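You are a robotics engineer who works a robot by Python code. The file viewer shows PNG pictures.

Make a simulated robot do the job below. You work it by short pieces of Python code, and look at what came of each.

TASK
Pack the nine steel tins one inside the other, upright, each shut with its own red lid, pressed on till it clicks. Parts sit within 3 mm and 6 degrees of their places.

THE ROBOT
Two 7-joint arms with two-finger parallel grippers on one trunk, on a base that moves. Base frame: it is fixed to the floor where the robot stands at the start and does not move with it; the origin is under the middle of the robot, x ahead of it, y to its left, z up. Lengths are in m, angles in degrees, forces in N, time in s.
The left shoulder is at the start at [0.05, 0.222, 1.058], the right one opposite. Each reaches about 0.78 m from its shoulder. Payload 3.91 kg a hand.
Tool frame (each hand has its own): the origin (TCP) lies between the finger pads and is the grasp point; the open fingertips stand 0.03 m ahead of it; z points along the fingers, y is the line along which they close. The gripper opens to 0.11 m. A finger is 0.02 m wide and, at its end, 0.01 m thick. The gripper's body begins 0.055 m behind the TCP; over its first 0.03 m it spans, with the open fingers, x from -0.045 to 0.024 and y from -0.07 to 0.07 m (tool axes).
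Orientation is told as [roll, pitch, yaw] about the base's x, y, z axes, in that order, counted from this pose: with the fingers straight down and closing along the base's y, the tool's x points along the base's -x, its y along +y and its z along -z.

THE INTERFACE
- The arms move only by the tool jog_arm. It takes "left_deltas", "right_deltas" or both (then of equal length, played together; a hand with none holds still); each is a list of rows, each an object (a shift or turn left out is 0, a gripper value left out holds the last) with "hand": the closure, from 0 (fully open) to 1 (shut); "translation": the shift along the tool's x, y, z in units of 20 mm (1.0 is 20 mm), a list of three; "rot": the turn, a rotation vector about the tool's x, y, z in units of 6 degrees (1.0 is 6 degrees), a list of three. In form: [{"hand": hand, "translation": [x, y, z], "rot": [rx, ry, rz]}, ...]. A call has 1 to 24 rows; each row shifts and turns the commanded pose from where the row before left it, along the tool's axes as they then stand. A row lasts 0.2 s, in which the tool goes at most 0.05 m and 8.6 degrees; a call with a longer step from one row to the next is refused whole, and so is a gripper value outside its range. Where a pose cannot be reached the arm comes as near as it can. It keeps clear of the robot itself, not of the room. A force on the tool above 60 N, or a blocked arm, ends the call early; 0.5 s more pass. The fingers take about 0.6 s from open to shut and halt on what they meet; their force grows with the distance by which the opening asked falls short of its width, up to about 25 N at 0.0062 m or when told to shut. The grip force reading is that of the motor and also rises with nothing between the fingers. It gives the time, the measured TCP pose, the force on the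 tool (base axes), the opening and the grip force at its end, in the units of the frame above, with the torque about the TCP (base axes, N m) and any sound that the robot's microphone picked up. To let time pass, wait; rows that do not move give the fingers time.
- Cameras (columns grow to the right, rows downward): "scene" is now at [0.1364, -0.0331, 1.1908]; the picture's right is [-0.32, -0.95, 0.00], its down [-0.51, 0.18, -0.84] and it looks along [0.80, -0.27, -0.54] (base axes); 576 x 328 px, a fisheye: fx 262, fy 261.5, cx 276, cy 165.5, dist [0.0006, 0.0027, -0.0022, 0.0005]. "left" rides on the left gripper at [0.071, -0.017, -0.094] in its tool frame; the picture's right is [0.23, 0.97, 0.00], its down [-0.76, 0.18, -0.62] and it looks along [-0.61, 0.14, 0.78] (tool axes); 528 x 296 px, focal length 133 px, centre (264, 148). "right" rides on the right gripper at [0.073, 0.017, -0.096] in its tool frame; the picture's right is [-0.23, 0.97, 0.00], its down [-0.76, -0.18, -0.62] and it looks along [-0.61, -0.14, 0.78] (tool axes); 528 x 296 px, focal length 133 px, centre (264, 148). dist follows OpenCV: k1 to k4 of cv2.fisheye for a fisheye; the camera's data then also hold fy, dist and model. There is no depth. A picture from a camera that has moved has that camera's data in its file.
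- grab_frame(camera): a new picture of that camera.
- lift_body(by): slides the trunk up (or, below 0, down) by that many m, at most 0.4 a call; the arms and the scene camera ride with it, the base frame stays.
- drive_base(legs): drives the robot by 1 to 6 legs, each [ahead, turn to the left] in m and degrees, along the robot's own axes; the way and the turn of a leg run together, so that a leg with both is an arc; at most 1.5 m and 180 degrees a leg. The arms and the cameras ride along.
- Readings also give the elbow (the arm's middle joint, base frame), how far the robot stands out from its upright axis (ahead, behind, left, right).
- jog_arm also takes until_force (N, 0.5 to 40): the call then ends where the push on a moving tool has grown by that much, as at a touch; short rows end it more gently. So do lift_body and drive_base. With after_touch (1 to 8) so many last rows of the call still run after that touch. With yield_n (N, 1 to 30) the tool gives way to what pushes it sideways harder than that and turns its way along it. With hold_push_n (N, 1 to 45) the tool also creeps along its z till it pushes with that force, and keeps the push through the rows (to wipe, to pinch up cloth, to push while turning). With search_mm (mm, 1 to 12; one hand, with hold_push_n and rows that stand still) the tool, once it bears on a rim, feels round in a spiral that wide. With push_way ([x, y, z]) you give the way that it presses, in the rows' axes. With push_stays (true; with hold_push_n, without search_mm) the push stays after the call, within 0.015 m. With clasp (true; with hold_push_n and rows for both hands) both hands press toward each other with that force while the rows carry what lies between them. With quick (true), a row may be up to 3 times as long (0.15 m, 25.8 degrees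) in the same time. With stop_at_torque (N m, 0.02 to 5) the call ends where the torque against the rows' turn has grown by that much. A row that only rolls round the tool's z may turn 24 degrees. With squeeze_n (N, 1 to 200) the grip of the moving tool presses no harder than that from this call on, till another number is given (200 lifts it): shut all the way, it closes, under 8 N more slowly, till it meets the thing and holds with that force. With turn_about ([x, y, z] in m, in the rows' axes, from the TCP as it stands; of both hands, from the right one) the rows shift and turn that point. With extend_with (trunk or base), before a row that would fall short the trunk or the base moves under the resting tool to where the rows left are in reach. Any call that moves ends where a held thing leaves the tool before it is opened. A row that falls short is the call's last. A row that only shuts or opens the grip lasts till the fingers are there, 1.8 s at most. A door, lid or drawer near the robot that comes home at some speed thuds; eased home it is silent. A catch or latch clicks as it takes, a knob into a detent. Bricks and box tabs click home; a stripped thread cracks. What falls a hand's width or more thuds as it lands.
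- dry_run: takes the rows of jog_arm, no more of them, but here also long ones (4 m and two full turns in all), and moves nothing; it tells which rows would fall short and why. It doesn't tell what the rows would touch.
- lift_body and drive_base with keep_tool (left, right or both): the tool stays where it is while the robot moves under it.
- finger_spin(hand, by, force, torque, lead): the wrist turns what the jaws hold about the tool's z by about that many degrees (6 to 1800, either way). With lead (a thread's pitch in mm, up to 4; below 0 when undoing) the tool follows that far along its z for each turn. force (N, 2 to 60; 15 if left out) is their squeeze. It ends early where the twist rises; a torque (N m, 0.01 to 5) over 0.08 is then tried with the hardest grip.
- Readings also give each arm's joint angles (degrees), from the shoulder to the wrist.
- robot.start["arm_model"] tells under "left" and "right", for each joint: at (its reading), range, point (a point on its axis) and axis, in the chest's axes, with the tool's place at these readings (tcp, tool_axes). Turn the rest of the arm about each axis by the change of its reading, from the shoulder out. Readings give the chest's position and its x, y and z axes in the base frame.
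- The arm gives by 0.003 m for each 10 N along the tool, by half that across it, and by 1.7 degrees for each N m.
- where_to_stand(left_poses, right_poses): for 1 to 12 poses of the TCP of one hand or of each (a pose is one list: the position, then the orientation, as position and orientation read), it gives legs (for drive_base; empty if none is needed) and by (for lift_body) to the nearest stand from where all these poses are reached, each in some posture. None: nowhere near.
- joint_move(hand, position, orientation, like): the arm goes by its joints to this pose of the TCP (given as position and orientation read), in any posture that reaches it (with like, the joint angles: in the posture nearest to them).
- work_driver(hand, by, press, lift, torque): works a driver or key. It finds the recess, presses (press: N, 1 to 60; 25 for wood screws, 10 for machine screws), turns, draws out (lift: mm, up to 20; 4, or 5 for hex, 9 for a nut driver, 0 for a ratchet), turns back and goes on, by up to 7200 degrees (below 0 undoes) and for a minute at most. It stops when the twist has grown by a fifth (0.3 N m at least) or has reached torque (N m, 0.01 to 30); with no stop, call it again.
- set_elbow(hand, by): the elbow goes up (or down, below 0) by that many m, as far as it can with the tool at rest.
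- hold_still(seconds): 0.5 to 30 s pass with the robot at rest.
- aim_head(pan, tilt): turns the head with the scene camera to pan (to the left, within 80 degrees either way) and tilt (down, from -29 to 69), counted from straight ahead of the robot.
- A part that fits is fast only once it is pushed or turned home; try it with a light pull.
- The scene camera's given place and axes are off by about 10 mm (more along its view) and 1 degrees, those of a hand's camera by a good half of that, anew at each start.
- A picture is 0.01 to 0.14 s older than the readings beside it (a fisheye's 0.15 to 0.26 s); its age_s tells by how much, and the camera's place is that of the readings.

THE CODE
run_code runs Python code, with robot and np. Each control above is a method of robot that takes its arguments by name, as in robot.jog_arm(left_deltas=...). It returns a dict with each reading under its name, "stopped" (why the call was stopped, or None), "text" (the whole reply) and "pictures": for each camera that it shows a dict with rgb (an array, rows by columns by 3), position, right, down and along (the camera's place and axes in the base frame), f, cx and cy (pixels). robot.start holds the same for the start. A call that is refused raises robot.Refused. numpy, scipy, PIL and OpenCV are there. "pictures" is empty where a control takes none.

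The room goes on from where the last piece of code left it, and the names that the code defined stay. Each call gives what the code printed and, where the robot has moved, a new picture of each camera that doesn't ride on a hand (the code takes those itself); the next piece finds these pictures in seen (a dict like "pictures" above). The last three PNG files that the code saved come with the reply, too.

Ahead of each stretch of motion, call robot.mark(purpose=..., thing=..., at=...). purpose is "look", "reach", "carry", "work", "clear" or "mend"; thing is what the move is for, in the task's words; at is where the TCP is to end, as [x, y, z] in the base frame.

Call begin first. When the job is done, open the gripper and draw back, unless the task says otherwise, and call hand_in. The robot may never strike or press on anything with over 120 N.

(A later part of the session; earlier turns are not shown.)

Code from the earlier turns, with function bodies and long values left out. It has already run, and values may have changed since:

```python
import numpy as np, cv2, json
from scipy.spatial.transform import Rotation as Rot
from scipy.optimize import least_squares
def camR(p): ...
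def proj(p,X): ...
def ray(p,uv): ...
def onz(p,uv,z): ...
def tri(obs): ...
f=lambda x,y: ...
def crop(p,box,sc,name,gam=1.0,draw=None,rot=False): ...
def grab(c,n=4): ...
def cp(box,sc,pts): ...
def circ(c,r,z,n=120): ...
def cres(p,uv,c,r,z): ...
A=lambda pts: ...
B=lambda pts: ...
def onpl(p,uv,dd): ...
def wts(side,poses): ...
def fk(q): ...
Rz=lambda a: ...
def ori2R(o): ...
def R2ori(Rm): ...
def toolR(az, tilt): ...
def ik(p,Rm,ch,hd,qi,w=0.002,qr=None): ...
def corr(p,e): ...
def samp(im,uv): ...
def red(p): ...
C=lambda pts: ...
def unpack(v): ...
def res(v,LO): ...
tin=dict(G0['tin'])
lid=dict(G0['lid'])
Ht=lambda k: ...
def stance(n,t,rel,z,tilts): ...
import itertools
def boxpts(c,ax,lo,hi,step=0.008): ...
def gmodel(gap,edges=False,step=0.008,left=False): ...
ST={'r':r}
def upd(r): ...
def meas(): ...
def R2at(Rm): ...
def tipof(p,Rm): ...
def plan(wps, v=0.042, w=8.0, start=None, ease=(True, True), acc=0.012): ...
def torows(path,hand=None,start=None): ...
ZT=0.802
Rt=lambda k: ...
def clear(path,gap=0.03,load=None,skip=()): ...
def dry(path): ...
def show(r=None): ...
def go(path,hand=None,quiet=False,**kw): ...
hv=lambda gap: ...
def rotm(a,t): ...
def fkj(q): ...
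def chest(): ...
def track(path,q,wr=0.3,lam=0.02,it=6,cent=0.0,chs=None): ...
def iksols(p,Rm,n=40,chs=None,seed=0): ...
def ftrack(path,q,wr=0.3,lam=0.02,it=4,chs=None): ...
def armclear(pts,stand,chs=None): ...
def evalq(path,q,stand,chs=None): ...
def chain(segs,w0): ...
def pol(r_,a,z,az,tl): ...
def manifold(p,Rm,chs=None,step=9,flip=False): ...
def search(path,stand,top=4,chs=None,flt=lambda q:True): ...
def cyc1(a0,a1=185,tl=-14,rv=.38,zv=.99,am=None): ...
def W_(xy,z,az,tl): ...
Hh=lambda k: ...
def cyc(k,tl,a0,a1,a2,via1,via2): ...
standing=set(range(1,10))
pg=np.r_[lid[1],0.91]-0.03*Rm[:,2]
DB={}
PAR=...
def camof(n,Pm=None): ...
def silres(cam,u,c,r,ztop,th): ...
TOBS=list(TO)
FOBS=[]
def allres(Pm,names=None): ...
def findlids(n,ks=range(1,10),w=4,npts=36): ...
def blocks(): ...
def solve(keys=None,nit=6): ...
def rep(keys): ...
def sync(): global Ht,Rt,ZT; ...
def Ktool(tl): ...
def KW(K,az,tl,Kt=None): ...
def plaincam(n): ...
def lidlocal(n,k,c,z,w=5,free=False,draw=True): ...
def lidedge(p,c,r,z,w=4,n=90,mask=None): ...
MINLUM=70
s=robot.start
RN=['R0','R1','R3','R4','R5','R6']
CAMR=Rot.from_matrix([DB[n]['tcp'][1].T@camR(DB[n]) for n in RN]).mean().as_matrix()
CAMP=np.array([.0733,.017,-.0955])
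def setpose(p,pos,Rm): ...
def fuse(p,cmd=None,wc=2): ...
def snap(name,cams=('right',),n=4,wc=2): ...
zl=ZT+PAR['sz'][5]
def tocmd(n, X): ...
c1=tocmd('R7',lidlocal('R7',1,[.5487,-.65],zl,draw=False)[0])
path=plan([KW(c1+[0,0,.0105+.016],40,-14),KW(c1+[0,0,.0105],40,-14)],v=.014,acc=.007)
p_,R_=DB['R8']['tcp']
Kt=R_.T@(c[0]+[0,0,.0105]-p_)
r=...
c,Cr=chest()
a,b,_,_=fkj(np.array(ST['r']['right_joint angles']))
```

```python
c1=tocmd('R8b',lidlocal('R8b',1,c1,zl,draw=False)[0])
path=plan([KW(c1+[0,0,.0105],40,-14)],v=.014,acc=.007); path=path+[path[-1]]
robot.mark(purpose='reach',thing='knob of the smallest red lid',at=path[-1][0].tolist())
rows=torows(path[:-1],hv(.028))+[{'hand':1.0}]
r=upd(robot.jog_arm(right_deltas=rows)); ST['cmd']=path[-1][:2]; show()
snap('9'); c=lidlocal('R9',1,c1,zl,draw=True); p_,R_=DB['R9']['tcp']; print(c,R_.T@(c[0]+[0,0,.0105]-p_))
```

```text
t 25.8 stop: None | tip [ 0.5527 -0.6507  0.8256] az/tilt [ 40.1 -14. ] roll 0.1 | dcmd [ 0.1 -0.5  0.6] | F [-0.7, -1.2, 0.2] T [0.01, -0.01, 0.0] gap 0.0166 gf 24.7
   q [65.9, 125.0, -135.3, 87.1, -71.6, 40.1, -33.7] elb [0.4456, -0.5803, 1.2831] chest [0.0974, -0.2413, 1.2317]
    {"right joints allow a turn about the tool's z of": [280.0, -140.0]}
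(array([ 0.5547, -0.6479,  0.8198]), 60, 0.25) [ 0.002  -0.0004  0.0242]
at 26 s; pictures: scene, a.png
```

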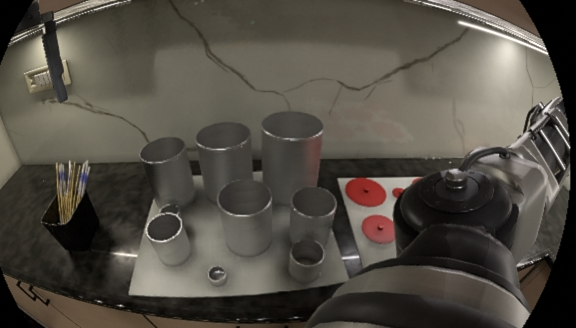

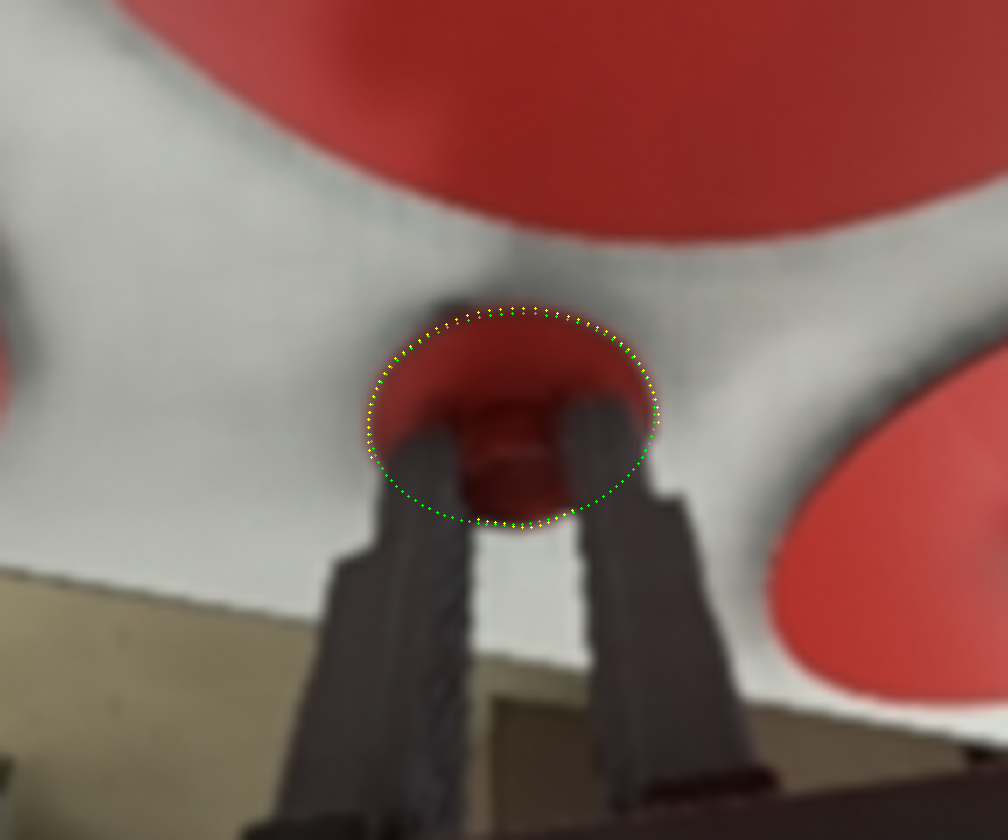

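```python
HELD={'Kt':np.array([.002,-.0003,.0242])}
def check(path,load=None,skip=(),gap=.02,full=False):
    e=evalq(path,np.array(ST['r']['right_joint angles']),standing)
    print('n',len(path),'err',e['err'],'marg',e['marg'],e['mj'],'arm %.3f'%e['ac'][0],e['ac'][1:],'qend',e['q1'],'dq',e['dq'],'|',clear(path,gap,load,skip),'|',dry(path)); return e
tl=-14; K=lambda xy,z,az:KW((xy[0],xy[1],z),az,tl,HELD['Kt'])
here=c1[:2]
for rv,zv in ((.37,1.015),(.34,1.015),(.40,1.015)):
    wp=[K(here+[.005,.01],.88,45),pol(rv+.01,-22,zv-.04,75,tl),pol(rv,12,zv,115,tl),pol(.345,40,zv-.01,150,tl),K(tin[1],.93,168),K(tin[1],Ht(1)+.012+.03,170)]
    path=plan(wp,v=.048,w=8.4,acc=.016); e=check(path,load=(Rt(1),.012))
    p2=chain([[K(tin[1],Ht(1)+.012,170)],[K(tin[1],.93,175),(.585,.07,.99,192,tl),K(tin[2],.93,200),K(tin[2],.855,200)],[K(tin[2],1.03,200)]],wp[-1]); e2=evalq(p2,e['q1'],standing); print('   then',e2['err'],e2['marg'],e2['mj'],e2['ac'],e2['q1'])
```

```text
n 22 err 0.0001 marg 0.0 (15, 6) arm 0.090 ('tin5', 21) qend [46, 47, -65, 114, -131, 101, -53] dq 10.0 | {'tin1': (0.025, 'load', 21), 'tin6': (0.016, 'load', 17), 'table': (0.027, 'fin2', 0)} | every row is in reach
   then 0.0001 7.2 (4, 6) (np.float64(0.074), 'tin6', 12) [78, 28, -63, 60, -123, 96, -118]
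n 22 err 0.0001 marg 0.0 (15, 6) arm 0.091 ('tin5', 21) qend [46, 47, -65, 114, -131, 101, -53] dq 11.0 | {'tin1': (0.025, 'load', 21), 'tin6': (0.015, 'load', 17), 'table': (0.027, 'fin2', 0)} | every row is in reach
   then 0.0001 7.2 (4, 6) (np.float64(0.074), 'tin6', 12) [78, 28, -63, 60, -123, 96, -118]
n 22 err 0.0001 marg 0.0 (16, 6) arm 0.090 ('tin5', 21) qend [46, 47, -65, 114, -131, 102, -54] dq 10.0 | {'tin1': (0.025, 'load', 21), 'tin6': (0.015, 'load', 17), 'table': (0.027, 'fin2', 0)} | every row is in reach
   then 0.0001 7.0 (4, 6) (np.float64(0.073), 'tin6', 12) [78, 28, -63, 60, -123, 96, -118]
at 26 s; pictures: scene
```

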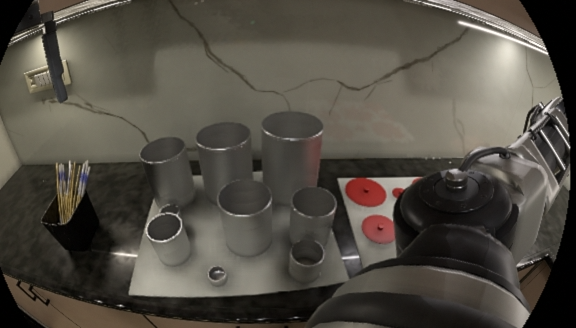

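```python
wp=[K(here+[.005,.01],.88,45),pol(.38,-22,.975,75,tl),pol(.35,12,1.015,115,tl),pol(.32,42,1.01,150,tl),K(tin[1]+[0,-.005],.94,167),K(tin[1],Ht(1)+.012+.03,170)]
path=plan(wp,v=.046,w=8.4,acc=.015); e=check(path,load=(Rt(1),.012))
if len(path)<=24 and min(v[0] for v in clear(path,.02,(Rt(1),.012)).values())>.022 and 'every' in dry(path):
    robot.mark(purpose='carry',thing='smallest red lid to the smallest tin',at=path[-1][0].tolist())
    go(path); snap('10',('right','scene','left'))
    cam=plaincam('R10')
    crop(DB['R10'],(0,0,528,296),3,'b.png',1,[(proj(cam,circ(tin[k],Rt(k),Ht(k),90)),(0,255,0)) for k in (1,4,6)]);
    crop(DB['R10'],(215,70,315,170),10,'a.png',1,[(proj(cam,circ(tin[1],Rt(1),Ht(1),90)),(0,255,0))]);
```

```text
n 22 err 0.0001 marg 0.0 (15, 6) arm 0.096 ('tin6', 21) qend [49, 48, -69, 114, -129, 99, -52] dq 9.0 | {'tin1': (0.025, 'load', 21), 'tin6': (0.029, 'load', 16), 'table': (0.026, 'fin2', 0)} | every row is in reach
t 30.7 stop: None | tip [ 0.5035 -0.0378  0.8784] az/tilt [169.9 -14.3] roll -0.2 | dcmd [-0.  -0.6  0.8] | F [0.3, 1.3, -0.3] T [0.01, -0.02, 0.0] gap 0.0166 gf 24.8
   q [59.8, 49.3, -82.3, 114.3, -124.4, 93.9, -47.0] elb [0.5875, -0.2791, 1.1273] chest [0.0974, -0.2429, 1.2327]
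    {"right joints allow a turn about the tool's z of": [240.0, -130.0]}
at 31 s; pictures: scene, b.png, a.png
```

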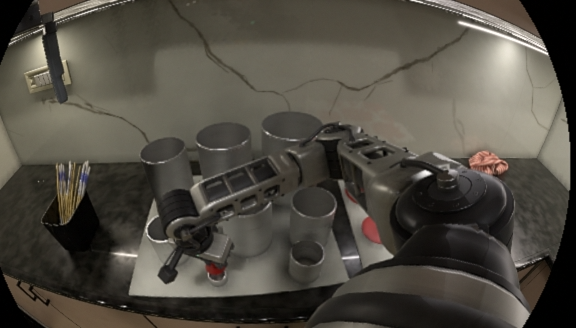

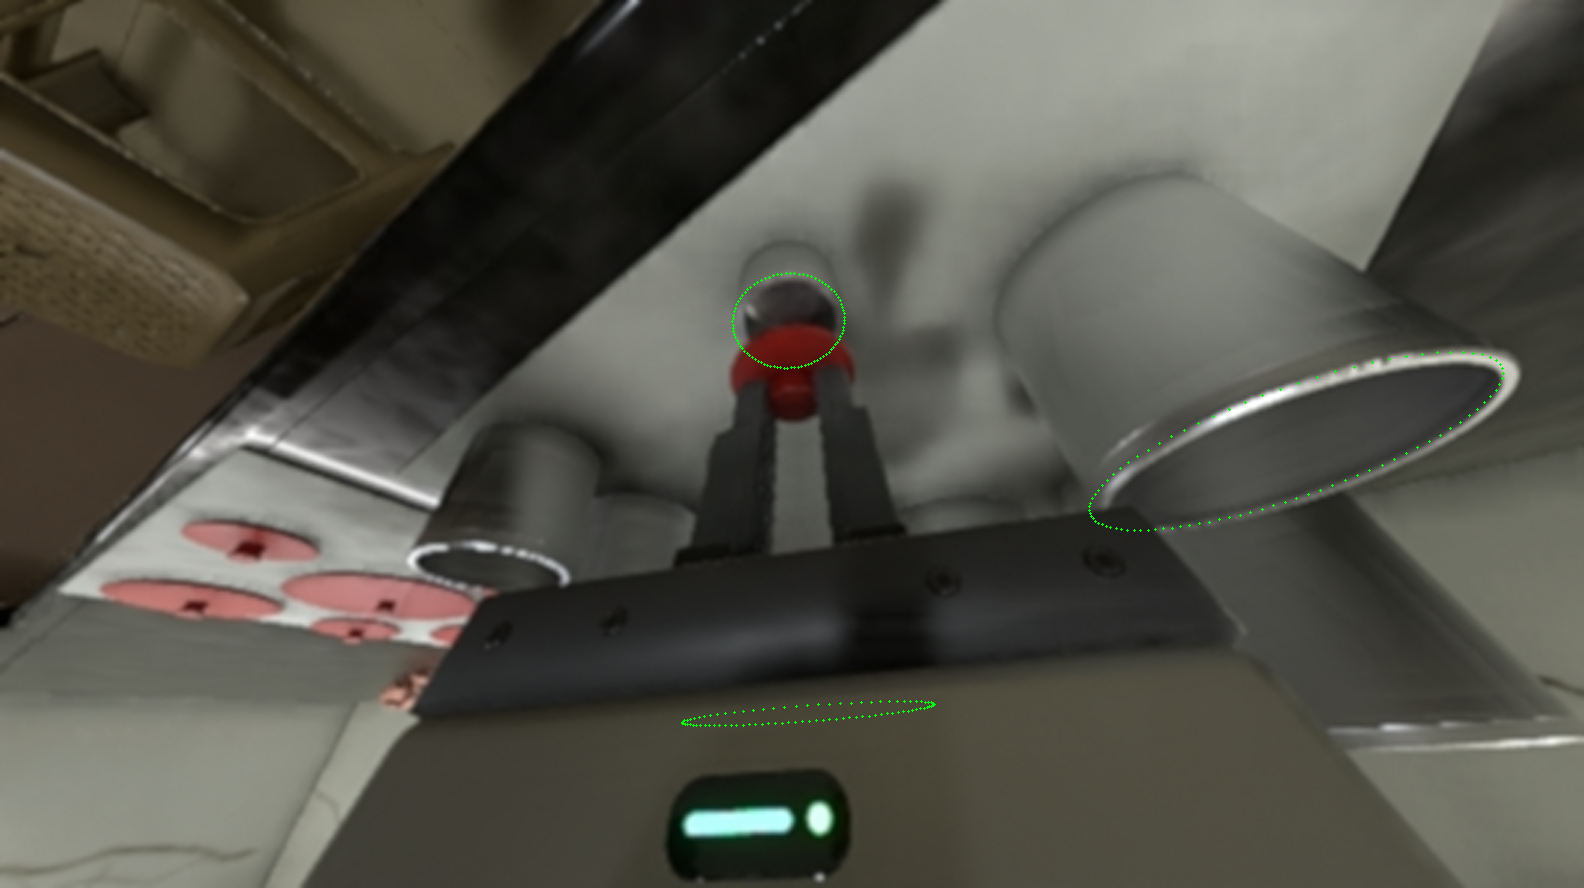

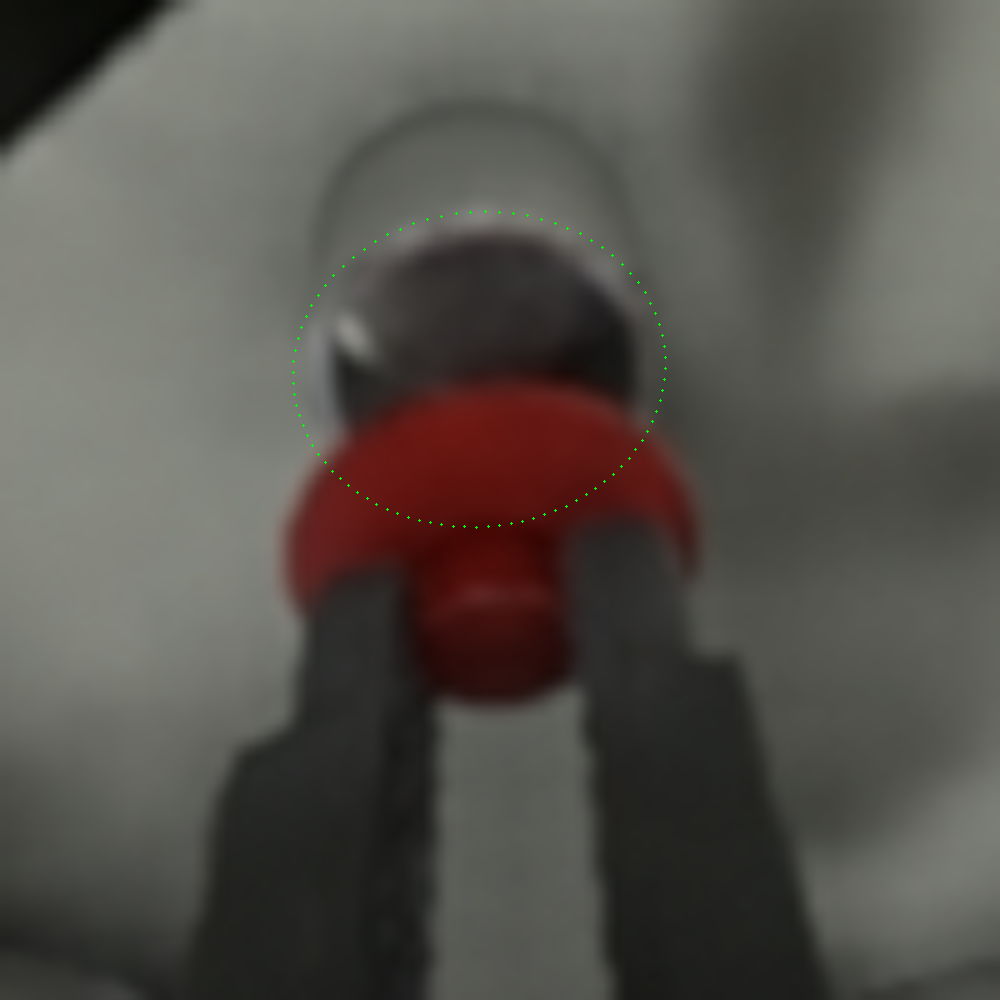

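```python
from scipy.ndimage import gaussian_filter1d
def normals(cam,c,r,z,n):
    X=circ(c,r,z,n); ok=(X-cam['position'])@cam['along']>0.02
    U=proj(cam,X); Ui=proj(cam,circ(c,r*.99,z,n)); Tn=np.roll(U,-1,0)-np.roll(U,1,0); N=np.c_[Tn[:,1],-Tn[:,0]];N/=np.linalg.norm(N,axis=1,keepdims=True)
    N*=np.sign(((U-Ui)*N).sum(1))[:,None]; H,Wd=cam['rgb'].shape[:2]
    return X,U,N,ok&(U[:,0]>4)&(U[:,0]<Wd-5)&(U[:,1]>4)&(U[:,1]<H-5)
def gmask(n,grow=2):
    p=DB[n]; m=np.zeros(p['rgb'].shape[:2],np.uint8)
    if p['cam']=='r':
        cam=plaincam(n); p_,R_=p['tcp']; h=p.get('gap',.11)/2
        for lo,hi in(([-.01,h,0],[.01,h+.01,.03]),([-.01,-h-.01,0],[.01,-h,.03]),([-.011,h,-.05],[.011,h+.016,.001]),([-.011,-h-.016,-.05],[.011,-h,.001])):
            U=proj(cam,p_+np.array(list(itertools.product(*zip(lo,hi))))@R_.T); cv2.fillConvexPoly(m,cv2.convexHull(U.round().astype(np.int32)),1)
        cv2.fillPoly(m,[np.array([[95,296],[137,237],[152,198],[378,168],[415,208],[412,215],[485,296]])],1)
    if p['cam']=='l':
        cv2.fillPoly(m,[np.array([[80,296],[147,190],[135,178],[160,150],[205,111],[217,112],[217,128],[193,160],[333,181],[303,148],[312,133],[333,150],[353,183],[375,218],[415,296]])],1)
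    return cv2.dilate(m,np.ones((2*grow+1,2*grow+1),np.uint8))>0
def hidden(cam,X,k,ks):
    o=cam['position']; hid=np.zeros(len(X),bool)
    for j in ks:
        if j==k: continue
        Y=X[:,None]+(o-X)[:,None]*np.linspace(.01,.9,90)[None,:,None]
        hid|=((np.linalg.norm(Y[...,:2]-tin[j],axis=2)<Rt(j)+.003)&(Y[...,2]<Ht(j)+.003)).any(1)
    return hid
def ridge(n,k,cam=None,c=None,z=None,w=2.0,npts=60,ks=None,thr=1.2):
    cam=cam or camof(n); c=tin[k] if c is None else c; z=Ht(k)-.0005 if z is None else z
    X,U,N,ok=normals(cam,c,Rt(k)-PAR['bead'][0],z,npts); ok&=~hidden(cam,X,k,standing if ks is None else ks); m=gmask(n)|cv2.dilate((red(DB[n])>22).astype(np.uint8),np.ones((5,5),np.uint8)).astype(bool)
    s=np.arange(-w-6,w+6.01,.25); G=U[:,None]+N[:,None]*s[None,:,None]; lum=samp(np.log(DB[n]['rgb'].mean(2)+25)*60,G); out=[]
    px=np.linalg.norm(proj(cam,X+[0,0,.0015])-U,axis=1)+np.linalg.norm(proj(cam,circ(c,Rt(k)-PAR['bead'][0]+.0015,z,npts))-U,axis=1)
    for i in np.where(ok)[0]:
        if m[int(U[i,1]),int(U[i,0])]: continue
        sg=np.clip(px[i]*.6,.8,2.5); g=-gaussian_filter1d(lum[i],sg*4,order=2)*(sg*4)**2; j=24+np.argmax(g[24:-24])
        if j in(24,len(s)-25) or g[j]<thr*2: continue
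        lo=int(min(20,sg*8))
        if lum[i,j]<max(lum[i,j-lo],lum[i,j+lo])+thr: continue
        dj=.5*(g[j-1]-g[j+1])/(g[j-1]-2*g[j]+g[j+1]); out.append(U[i]+N[i]*(s[j]+.25*dj))
    return np.array(out).reshape(-1,2)
def setridge(n,ks,w=2.0,npts=48):
    global TOBS
    for k in ks:
        TOBS[:]=[t for t in TOBS if not(t[0]==n and t[1]==k and t[2]=='ridge')]; u=ridge(n,k,w=w,npts=npts)
        if len(u)>5: TOBS.append((n,k,'ridge',u))
PAR['iR10']=np.zeros(6); PAR['iS10']=np.zeros(6)
for w in(2.5,1.5):
    for n in('S0','S1','S2','S3','S4','L0','L3','L4','R0','R1','R3','R4'): setridge(n,range(1,10),w=w,npts=32)
    setridge('R10',(1,3,4),w=w*2.5); findlids('R10',(3,6,9),w=3)
    sd=solve(); sync()
rep(['s','l','r','zt','sz','bead']+['t%d'%k for k in range(1,10)]+['iR10']); zl=ZT+PAR['sz'][5]
def ov(n,box,sc,name,gam=.8):
    cam=camof(n); crop(DB[n],box,sc,name,gam,[(proj(cam,circ(tin[k],Rt(k)-PAR['bead'][0],Ht(k)-.0005,90)),(0,255,0)) for k in standing]+[(t[3],(255,0,0)) for t in TOBS if t[0]==n and t[2]=='ridge'])
ov('R10',(120,50,520,210),4,'a.png');ov('S4',(120,100,360,300),6,'b.png');ov('L4',(0,0,260,170),6,'c.png')
```

```text
rms 0.39 n 3792 it 2
rms 0.37 n 3775 it 1
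s [-0.0058 -0.0032 -0.0152  0.0023  0.0147  0.0045 -0.0631 -0.1192 -0.0002] +- [0.001  0.0008 0.001  0.0015 0.0018 0.0011 0.2957 0.2861 0.0009]
l [-0.0024  0.0018 -0.0169  0.0067  0.0027 -0.0038 -0.0646  0.032  -0.0001] +- [0.0013 0.0012 0.0013 0.0022 0.002  0.0016 0.2602 0.2563 0.001 ]
r [-0.0026 -0.0031 -0.0003 -0.0049  0.0082 -0.0023  0.0895 -0.3664 -0.0009] +- [0.0003 0.0002 0.0004 0.0011 0.0013 0.0011 0.1794 0.1864 0.0009]
zt [0.8159] +- [0.001]
sz [0.0227 0.008  0.0276 0.0254 0.0223 0.0034 0.0011] +- [0.0003 0.     0.0009 0.0001 0.0001 0.0008 0.0002]
bead [0.0021] +- [0.0003]
t1 [ 0.4988 -0.0353] +- [0.0007 0.0006]
t2 [0.6528 0.1376] +- [0.0013 0.001 ]
t3 [ 0.5453 -0.2372] +- [0.0006 0.0006]
t4 [0.5574 0.0975] +- [0.0008 0.0007]
t5 [ 0.6557 -0.2476] +- [0.0009 0.0007]
t6 [ 0.6317 -0.0889] +- [0.0008 0.0006]
t7 [0.7717 0.1772] +- [0.0014 0.0011]
t8 [0.8173 0.0025] +- [0.0013 0.0009]
t9 [ 0.8471 -0.187 ] +- [0.0016 0.0009]
iR10 [ 0.      0.0007 -0.0006 -0.0003 -0.0011 -0.0003] +- [0.0006 0.0005 0.0005 0.0013 0.001  0.001 ]
at 31 s; pictures: a.png, b.png, c.png
```

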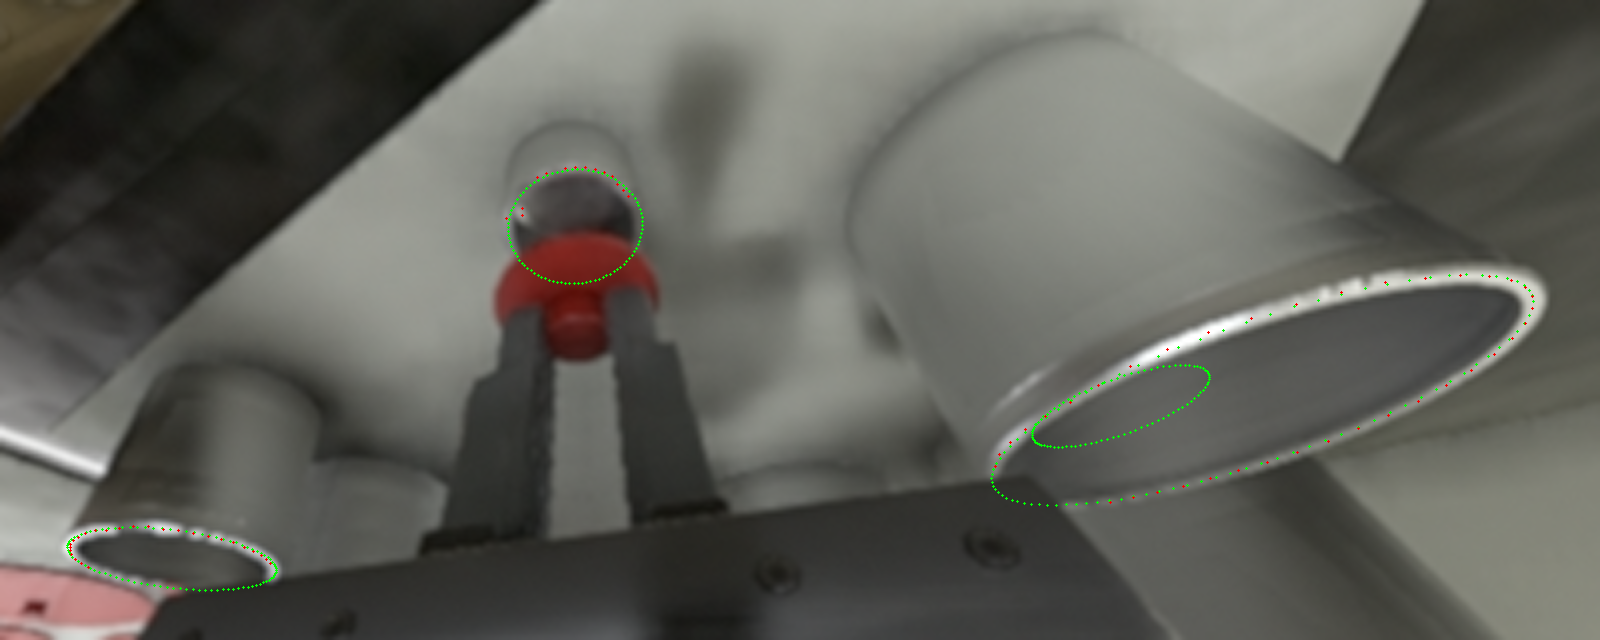

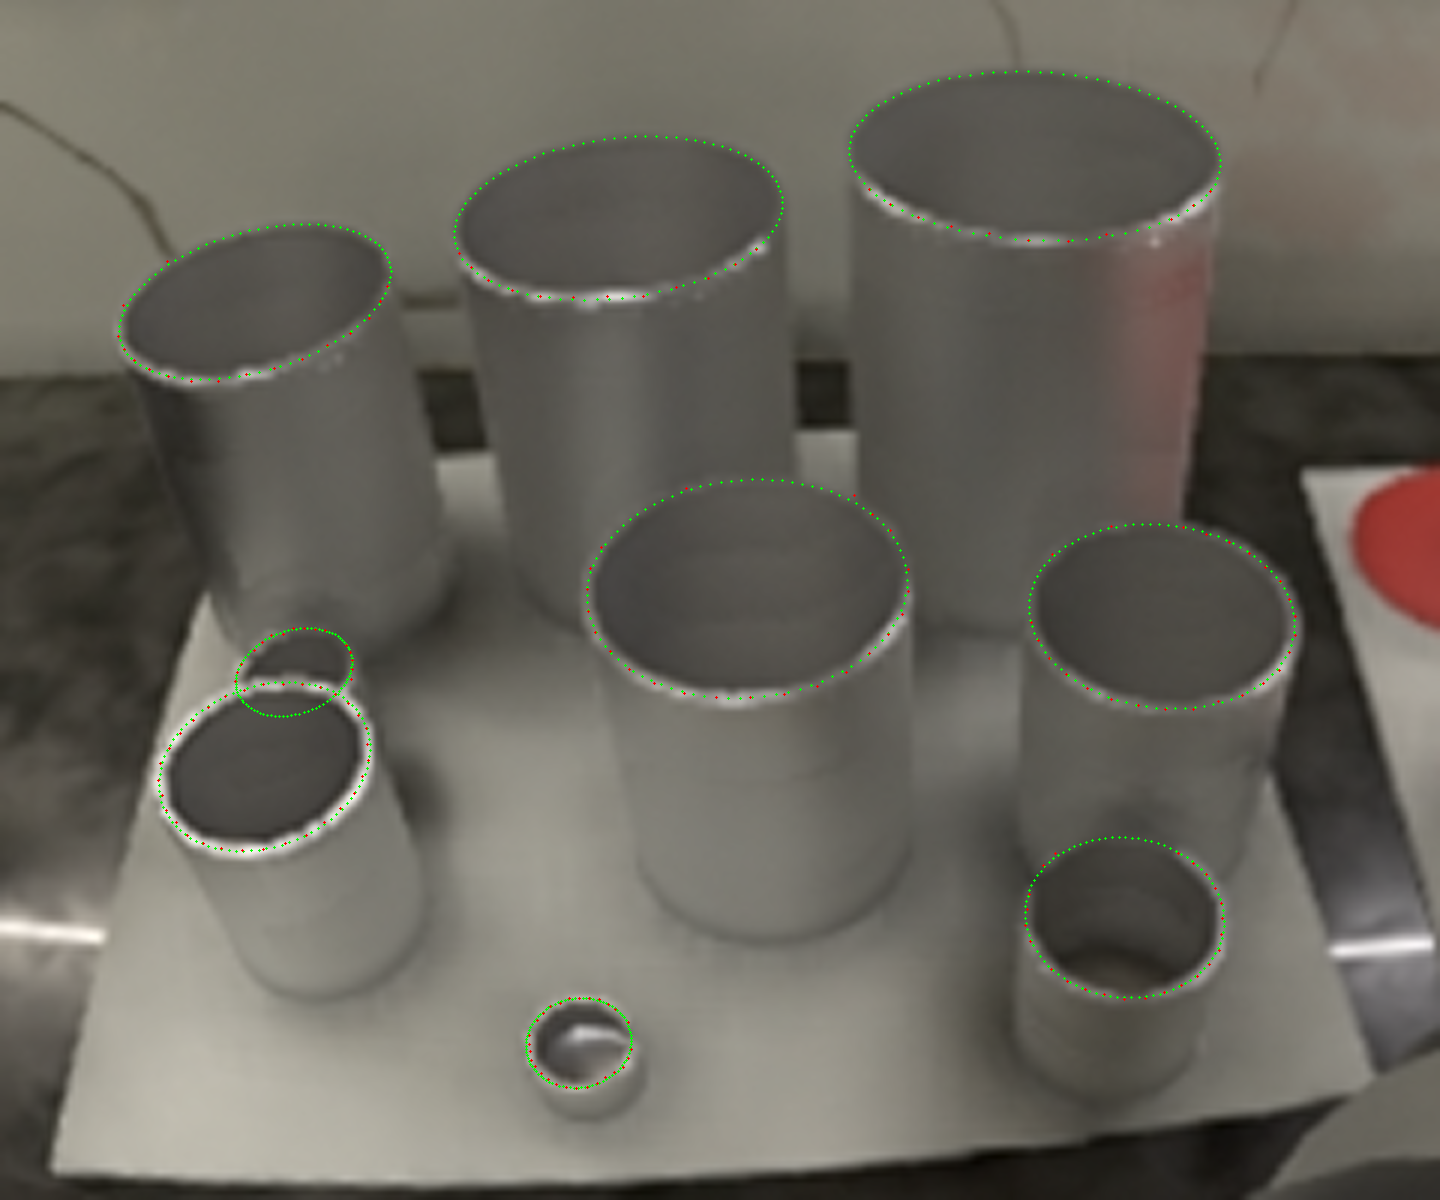

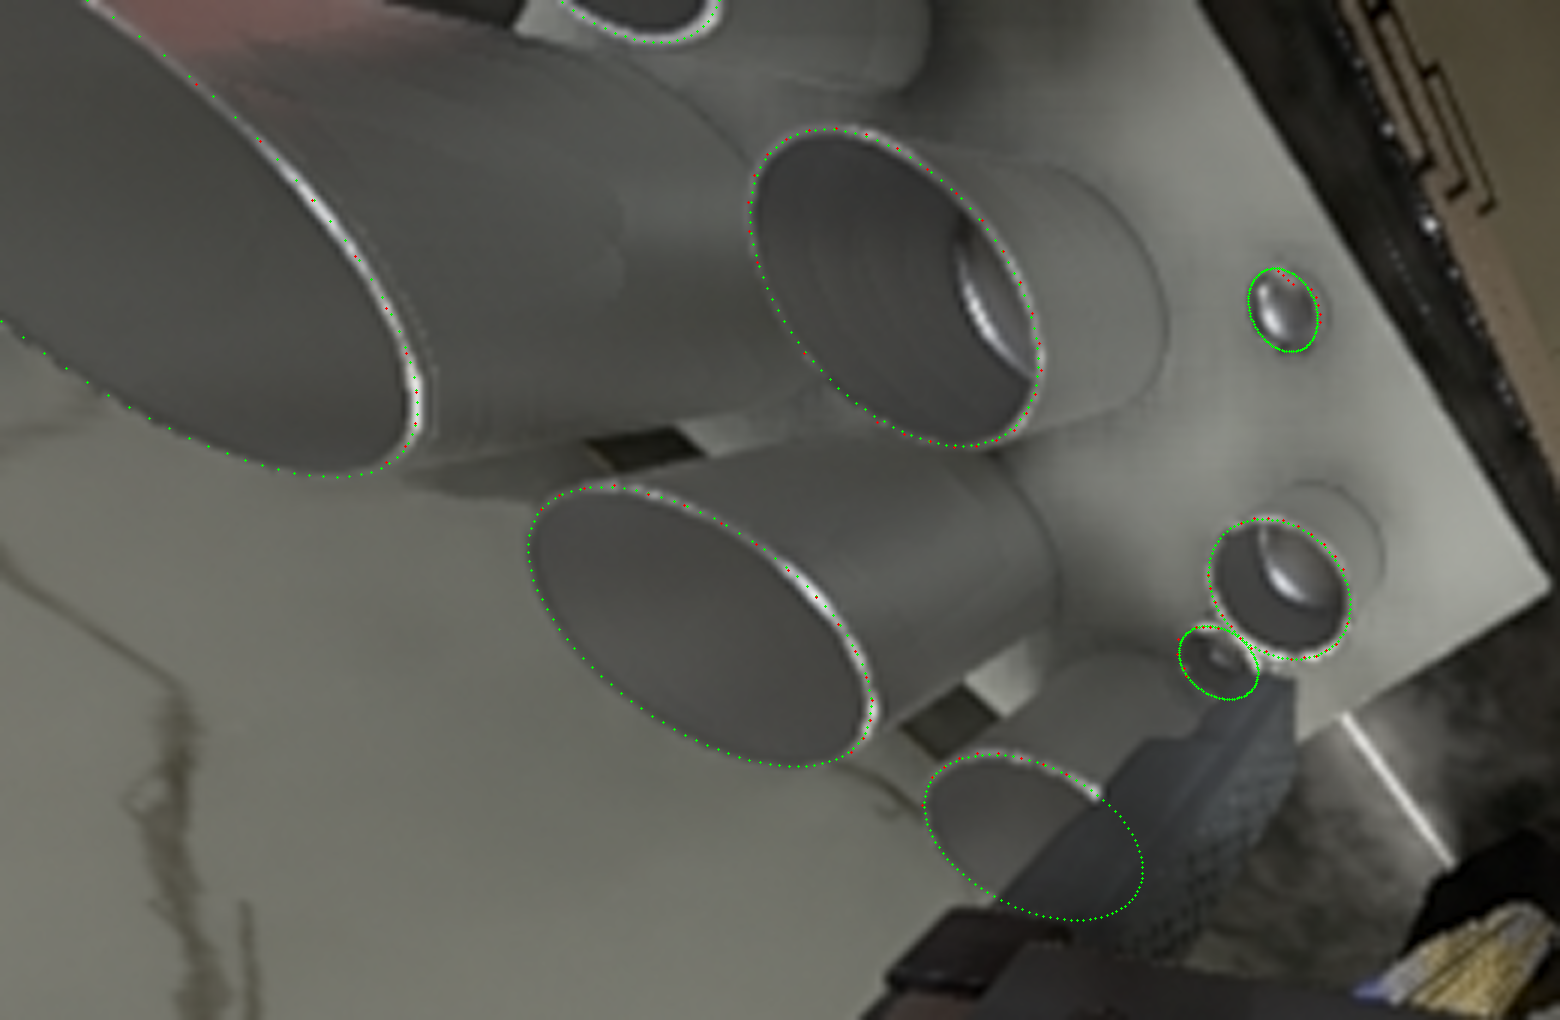

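```python
def framecam(cam,c,Rl):
    q=dict(cam); q['position']=Rl.T@(cam['position']-c)
    for k in('right','down','along'): q[k]=Rl.T@cam[k]
    return q
def heldlid(n,k,c,tiltprior=6.,w=4,name='a.png',rv=(0,0),extra=None,minlum=35,zprior=None):
    global MINLUM
    MINLUM=minlum; cam=plaincam(n); r=PAR['sz'][4]+PAR['sz'][1]*(k-1); th=PAR['sz'][6]; v=np.r_[c,np.radians(rv)]; m=gmask(n,2)
    fc=lambda v:framecam(cam,v[:3],Rot.from_rotvec([v[3],v[4],0]).as_matrix())
    for w_ in(w,2.5,1.5):
        u=lidedge(fc(v),np.zeros(2),r,0,w=w_,n=120,mask=m)
        fn=lambda v:np.r_[silres(fc(v),u,np.zeros(2),r,0,th)/.3,v[3:]/np.radians(tiltprior),[] if zprior is None else [(v[2]-c[2])/zprior]]
        s_=least_squares(fn,v,loss='soft_l1',x_scale=[.01,.01,.01,.2,.2]); v=s_.x
    sdv=np.sqrt(np.diag(np.linalg.inv(s_.jac.T@s_.jac))); MINLUM=70
    if name:
        U=proj(fc(v),circ([0,0],r,0,120)); mm=U.mean(0); h=int(max(45,np.ptp(U,axis=0).max()*.65)); box=(max(0,int(mm[0]-h*1.2)),max(0,int(mm[1]-h)),min(528,int(mm[0]+h*1.2)),min(296,int(mm[1]+h)))
        crop(DB[n],box,max(3,int(450/h)),name,.8,[(U,(0,255,0)),(u,(255,255,0))]+(extra or []))
    p_,R_=DB[n]['tcp']; nz=Rot.from_rotvec([v[3],v[4],0]).as_matrix()[:,2]
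    print(n,'lid c',v[:3],'+-',sdv[:3].round(4),'tilt xy',np.degrees(v[3:]).round(1),'+-',np.degrees(sdv[3:]).round(1),'n',len(u),'rms %.2f'%(np.std(s_.fun[:len(u)])*.3),'K in tool',R_.T@(v[:3]+.0105*nz-p_))
    return v
p_,R_=DB['R10']['tcp']; cg=p_+R_@HELD['Kt']-[0,0,.0105]; print(cg)
v=heldlid('R10',1,cg); v=heldlid('R10',1,cg,tiltprior=.2,name=None)
p_,R_=DB['R9']['tcp']; v=heldlid('R9',1,p_+R_@HELD['Kt']-[0,0,.0105],name=None); v=heldlid('R8b',1,c1,name=None)
cam=plaincam('R10')
u=[t[3] for t in TOBS if t[0]=='R10' and t[1]==1][0]
print(least_squares(lambda v:cres(cam,u,v,Rt(1)-PAR['bead'][0],Ht(1)-.0005),tin[1],loss='soft_l1',f_scale=.3).x,tin[1])
ub=cp((215,70),10,[(322,215),(355,150),(420,108),(480,100),(550,115),(605,158),(632,215)])
print(least_squares(lambda v:cres(cam,ub,v[:2],v[2],ZT),[*tin[1],.021]).x)
ui=cp((215,70),10,[(331,385),(345,305),(410,255),(490,234),(570,250),(620,295),(637,360)])
print(least_squares(lambda v:cres(cam,ui,v[:2],v[2],Ht(1)-.0005),[*tin[1],.021]).x)
crop(DB['S10'],(190,245,245,295),16,'b.png',.8,[(proj(camof('S10'),circ(tin[1],Rt(1)-.002,Ht(1),40)),(0,255,0)),(proj(camof('S10'),circ(cg,.0223,cg[2],40)),(0,255,255))]);
```

```text
[ 0.5    -0.0371  0.8728]
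R10 lid c [ 0.4996 -0.0369  0.8732] +- [0.0003 0.0002 0.0005] tilt xy [-2.5  0. ] +- [1.  0.5] n 55 rms 0.20 K in tool [0.0024 0.0002 0.0236]
R10 lid c [ 0.4994 -0.0367  0.8735] +- [0.0003 0.0001 0.0004] tilt xy [-0.1 -0. ] +- [0.2 0.2] n 57 rms 0.23 K in tool [0.0025 0.     0.0233]
R9 lid c [ 0.5552 -0.6476  0.8209] +- [0.0003 0.0002 0.0004] tilt xy [-0.2  0.2] +- [0.6 0.5] n 66 rms 0.12 K in tool [ 0.0023 -0.0002  0.023 ]
R8b lid c [ 0.5529 -0.6494  0.819 ] +- [0.0004 0.0003 0.0006] tilt xy [-0.4  0.5] +- [0.5 0.5] n 72 rms 0.09 K in tool [0.0007 0.0029 0.0248]
[ 0.4976 -0.0354] [ 0.4988 -0.0353]
[ 0.4983 -0.0353  0.0213]
[ 0.4974 -0.0352  0.0188]
at 31 s; pictures: a.png, b.png
```

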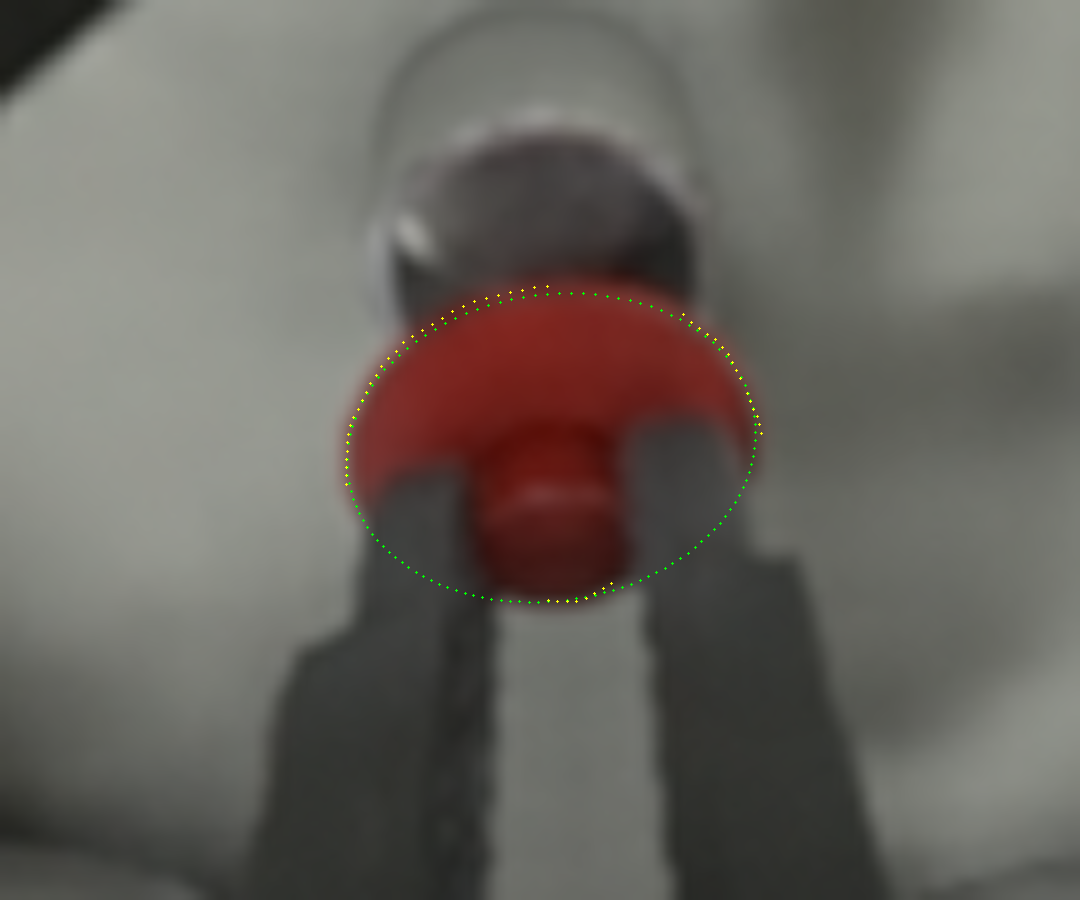

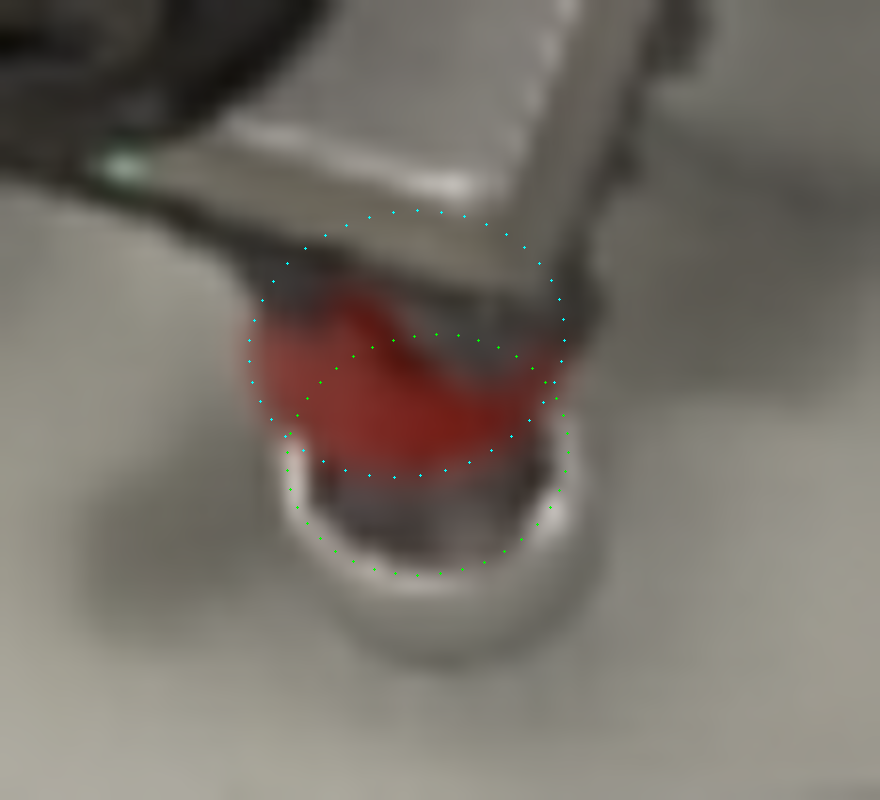

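```python
def shift(deltas):
    p,Rm=ST['cmd']; return [(p+np.array(d_,float),Rm,ST['az']) for d_ in deltas]
def descend(dxy,dz,over=.005,fast=.005,slow=.0012,zone=.006,nlat=3):
    zs=[];z=0
    while z<dz-zone-1e-6: z=min(z+fast,dz-zone); zs.append(z)
    while z<dz+over: z+=slow; zs.append(z)
    return shift([np.r_[np.array(dxy)*min(1,(i+1)/nlat),-z] for i,z in enumerate(zs)])
path=descend([-.0019,.0015],.0283)
robot.mark(purpose='carry',thing='smallest red lid onto the smallest tin',at=(ST['cmd'][0]+[-.0019,.0015,-.0283]).tolist())
pre=ST['cmd']
r=go(path,until_force=4); print(r['text'].split('time')[0]); print('down',meas()[0]-pre[0])
snap('11',wc=0); p_,R_=DB['R11']['tcp']; v=heldlid('R11',1,p_+R_@HELD['Kt']-[0,0,.0105],extra=[(proj(plaincam('R11'),circ([.4983,-.0353],.0213,ZT,60)),(0,255,255))])
```

```text
t 33.5 stop: stopped in row 12 (right hand): the force on the tool changed by as much as was asked; the commanded pose now lies on the row's line, as far along as the tool got | tip [ 0.5012 -0.0364  0.8515] az/tilt [169.9 -14.2] roll -0.2 | dcmd [0. 0. 0.] | F [-0.7, -0.2, 0.7] T [-0.01, 0.0, 0.01] gap 0.0166 gf 24.9
   q [57.3, 47.7, -83.9, 111.2, -127.4, 90.8, -47.0] elb [0.5826, -0.2776, 1.1178] chest [0.0973, -0.243, 1.2327]
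    {"right joints allow a turn about the tool's z of": [250.0, -130.0], 'stopped in row 12 (right hand)': "the force on the tool changed by as much as was asked; the commanded pose now lies on the row's line, as far along as the tool got"}

down [-0.0022  0.0008 -0.0261]
R11 lid c [ 0.497  -0.0353  0.8482] +- [0.0003 0.0001 0.0004] tilt xy [-0.2 -0.1] +- [0.7 0.4] n 68 rms 0.19 K in tool [ 0.0029 -0.0001  0.0216]
at 34 s; pictures: scene, a.png
```

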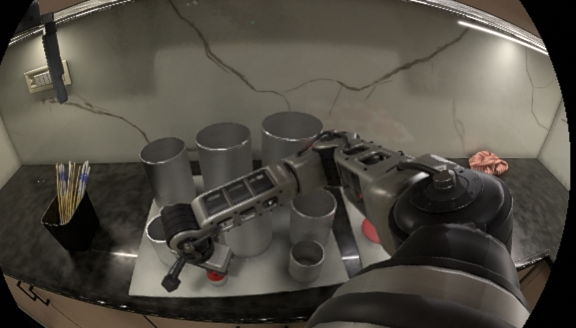

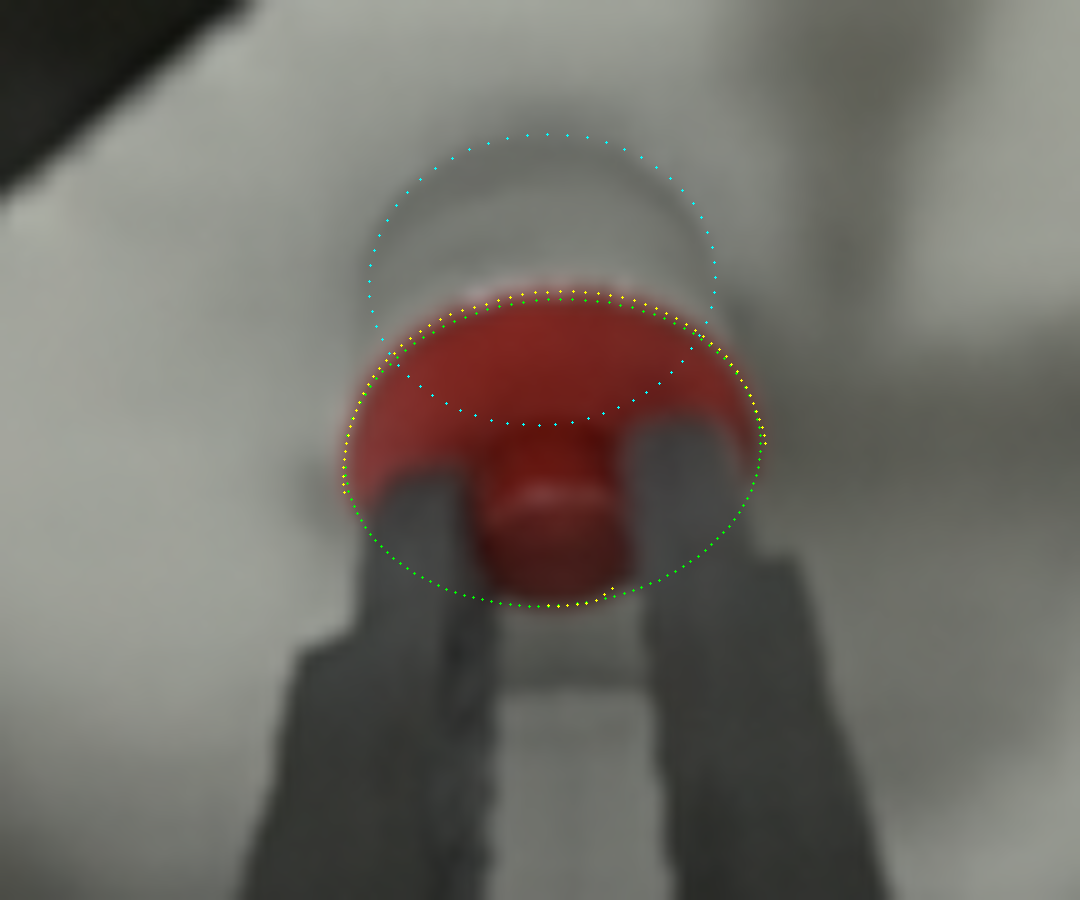

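```python
def press(F,n=6,**kw):
    p,Rm=ST['cmd']; p0=meas()[0]
    r=upd(robot.jog_arm(right_deltas=[{'translation':[0,0,0]}]*n,hold_push_n=F,push_way=(Rm.T@[0,0,-1.]).tolist(),**kw))
    ST['cmd']=(meas()[0],Rm); show(r); print('moved',((meas()[0]-p0)*1000).round(1)); print(r['text'].split('time:')[0]); return r
robot.mark(purpose='work',thing='press the smallest lid home',at=(ST['cmd'][0]+[0,0,-.003]).tolist())
r=press(20)
print([l for l in r['text'].split('\n') if 'left' not in l])
snap('12',wc=0); p_,R_=DB['R12']['tcp']; v=heldlid('R12',1,p_+R_@HELD['Kt']-[0,0,.0105],extra=[(proj(plaincam('R12'),circ([.4983,-.0353],.0213,ZT,60)),(0,255,255))])
```

```text
t 35.0 stop: None | tip [ 0.5024 -0.0356  0.8489] az/tilt [169.8 -14.5] roll 0.1 | dcmd [0. 0. 0.] | F [-0.2, -3.1, 18.7] T [-0.09, -0.04, -0.02] gap 0.0166 gf 25.3
   q [57.1, 47.5, -84.0, 110.8, -128.0, 90.6, -46.8] elb [0.5852, -0.2723, 1.1177] chest [0.0958, -0.243, 1.2307]
    {'left_mean force': [0.02, 0.05, 0.11], 'right_mean force': [-0.38, -2.77, 15.8], "right joints allow a turn about the tool's z of": [250.0, -130.0], 'heard': 'snap'}
moved [ 1.   0.7 -2.7]

['time: 35.0', 'right_position: [0.495, -0.0343, 0.8779]', 'right_orientation: [0.1, -14.5, -10.2]', 'right_contact_force: [-0.2, -3.1, 18.7]', 'right_mean force: [-0.38, -2.77, 15.8]', 'right_ft_torque: [-0.09, -0.04, -0.02]', 'right_finger_gap: 0.0166', 'right_gripper_force: 25.3', 'right_joint angles: [57.1, 47.5, -84.0, 110.8, -128.0, 90.6, -46.8]', 'right_elbow: [0.5852, -0.2723, 1.1177]', "right joints allow a turn about the tool's z of: [250.0, -130.0]", 'robot x, y, heading: [0.0963, -0.2465, 57.6]', 'stands out: [0.446, 0.293, 0.293, 0.49]', 'chest position: [0.0958, -0.243, 1.2307]', 'chest axes: [[0.5339, 0.8456, 0.0014], [-0.8456, 0.5339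, -0.0006], [-0.0012, -0.0008, 1.0]]', 'head pan, tilt: [-52.0, 36.1]', 'heard: snap']
R12 lid c [ 0.4975 -0.0346  0.8455] +- [0.0004 0.0002 0.0005] tilt xy [ 0.5 -1. ] +- [0.8 0.5] n 67 rms 0.21 K in tool [ 0.0028 -0.0002  0.0219]
at 35 s; pictures: scene, a.png
```

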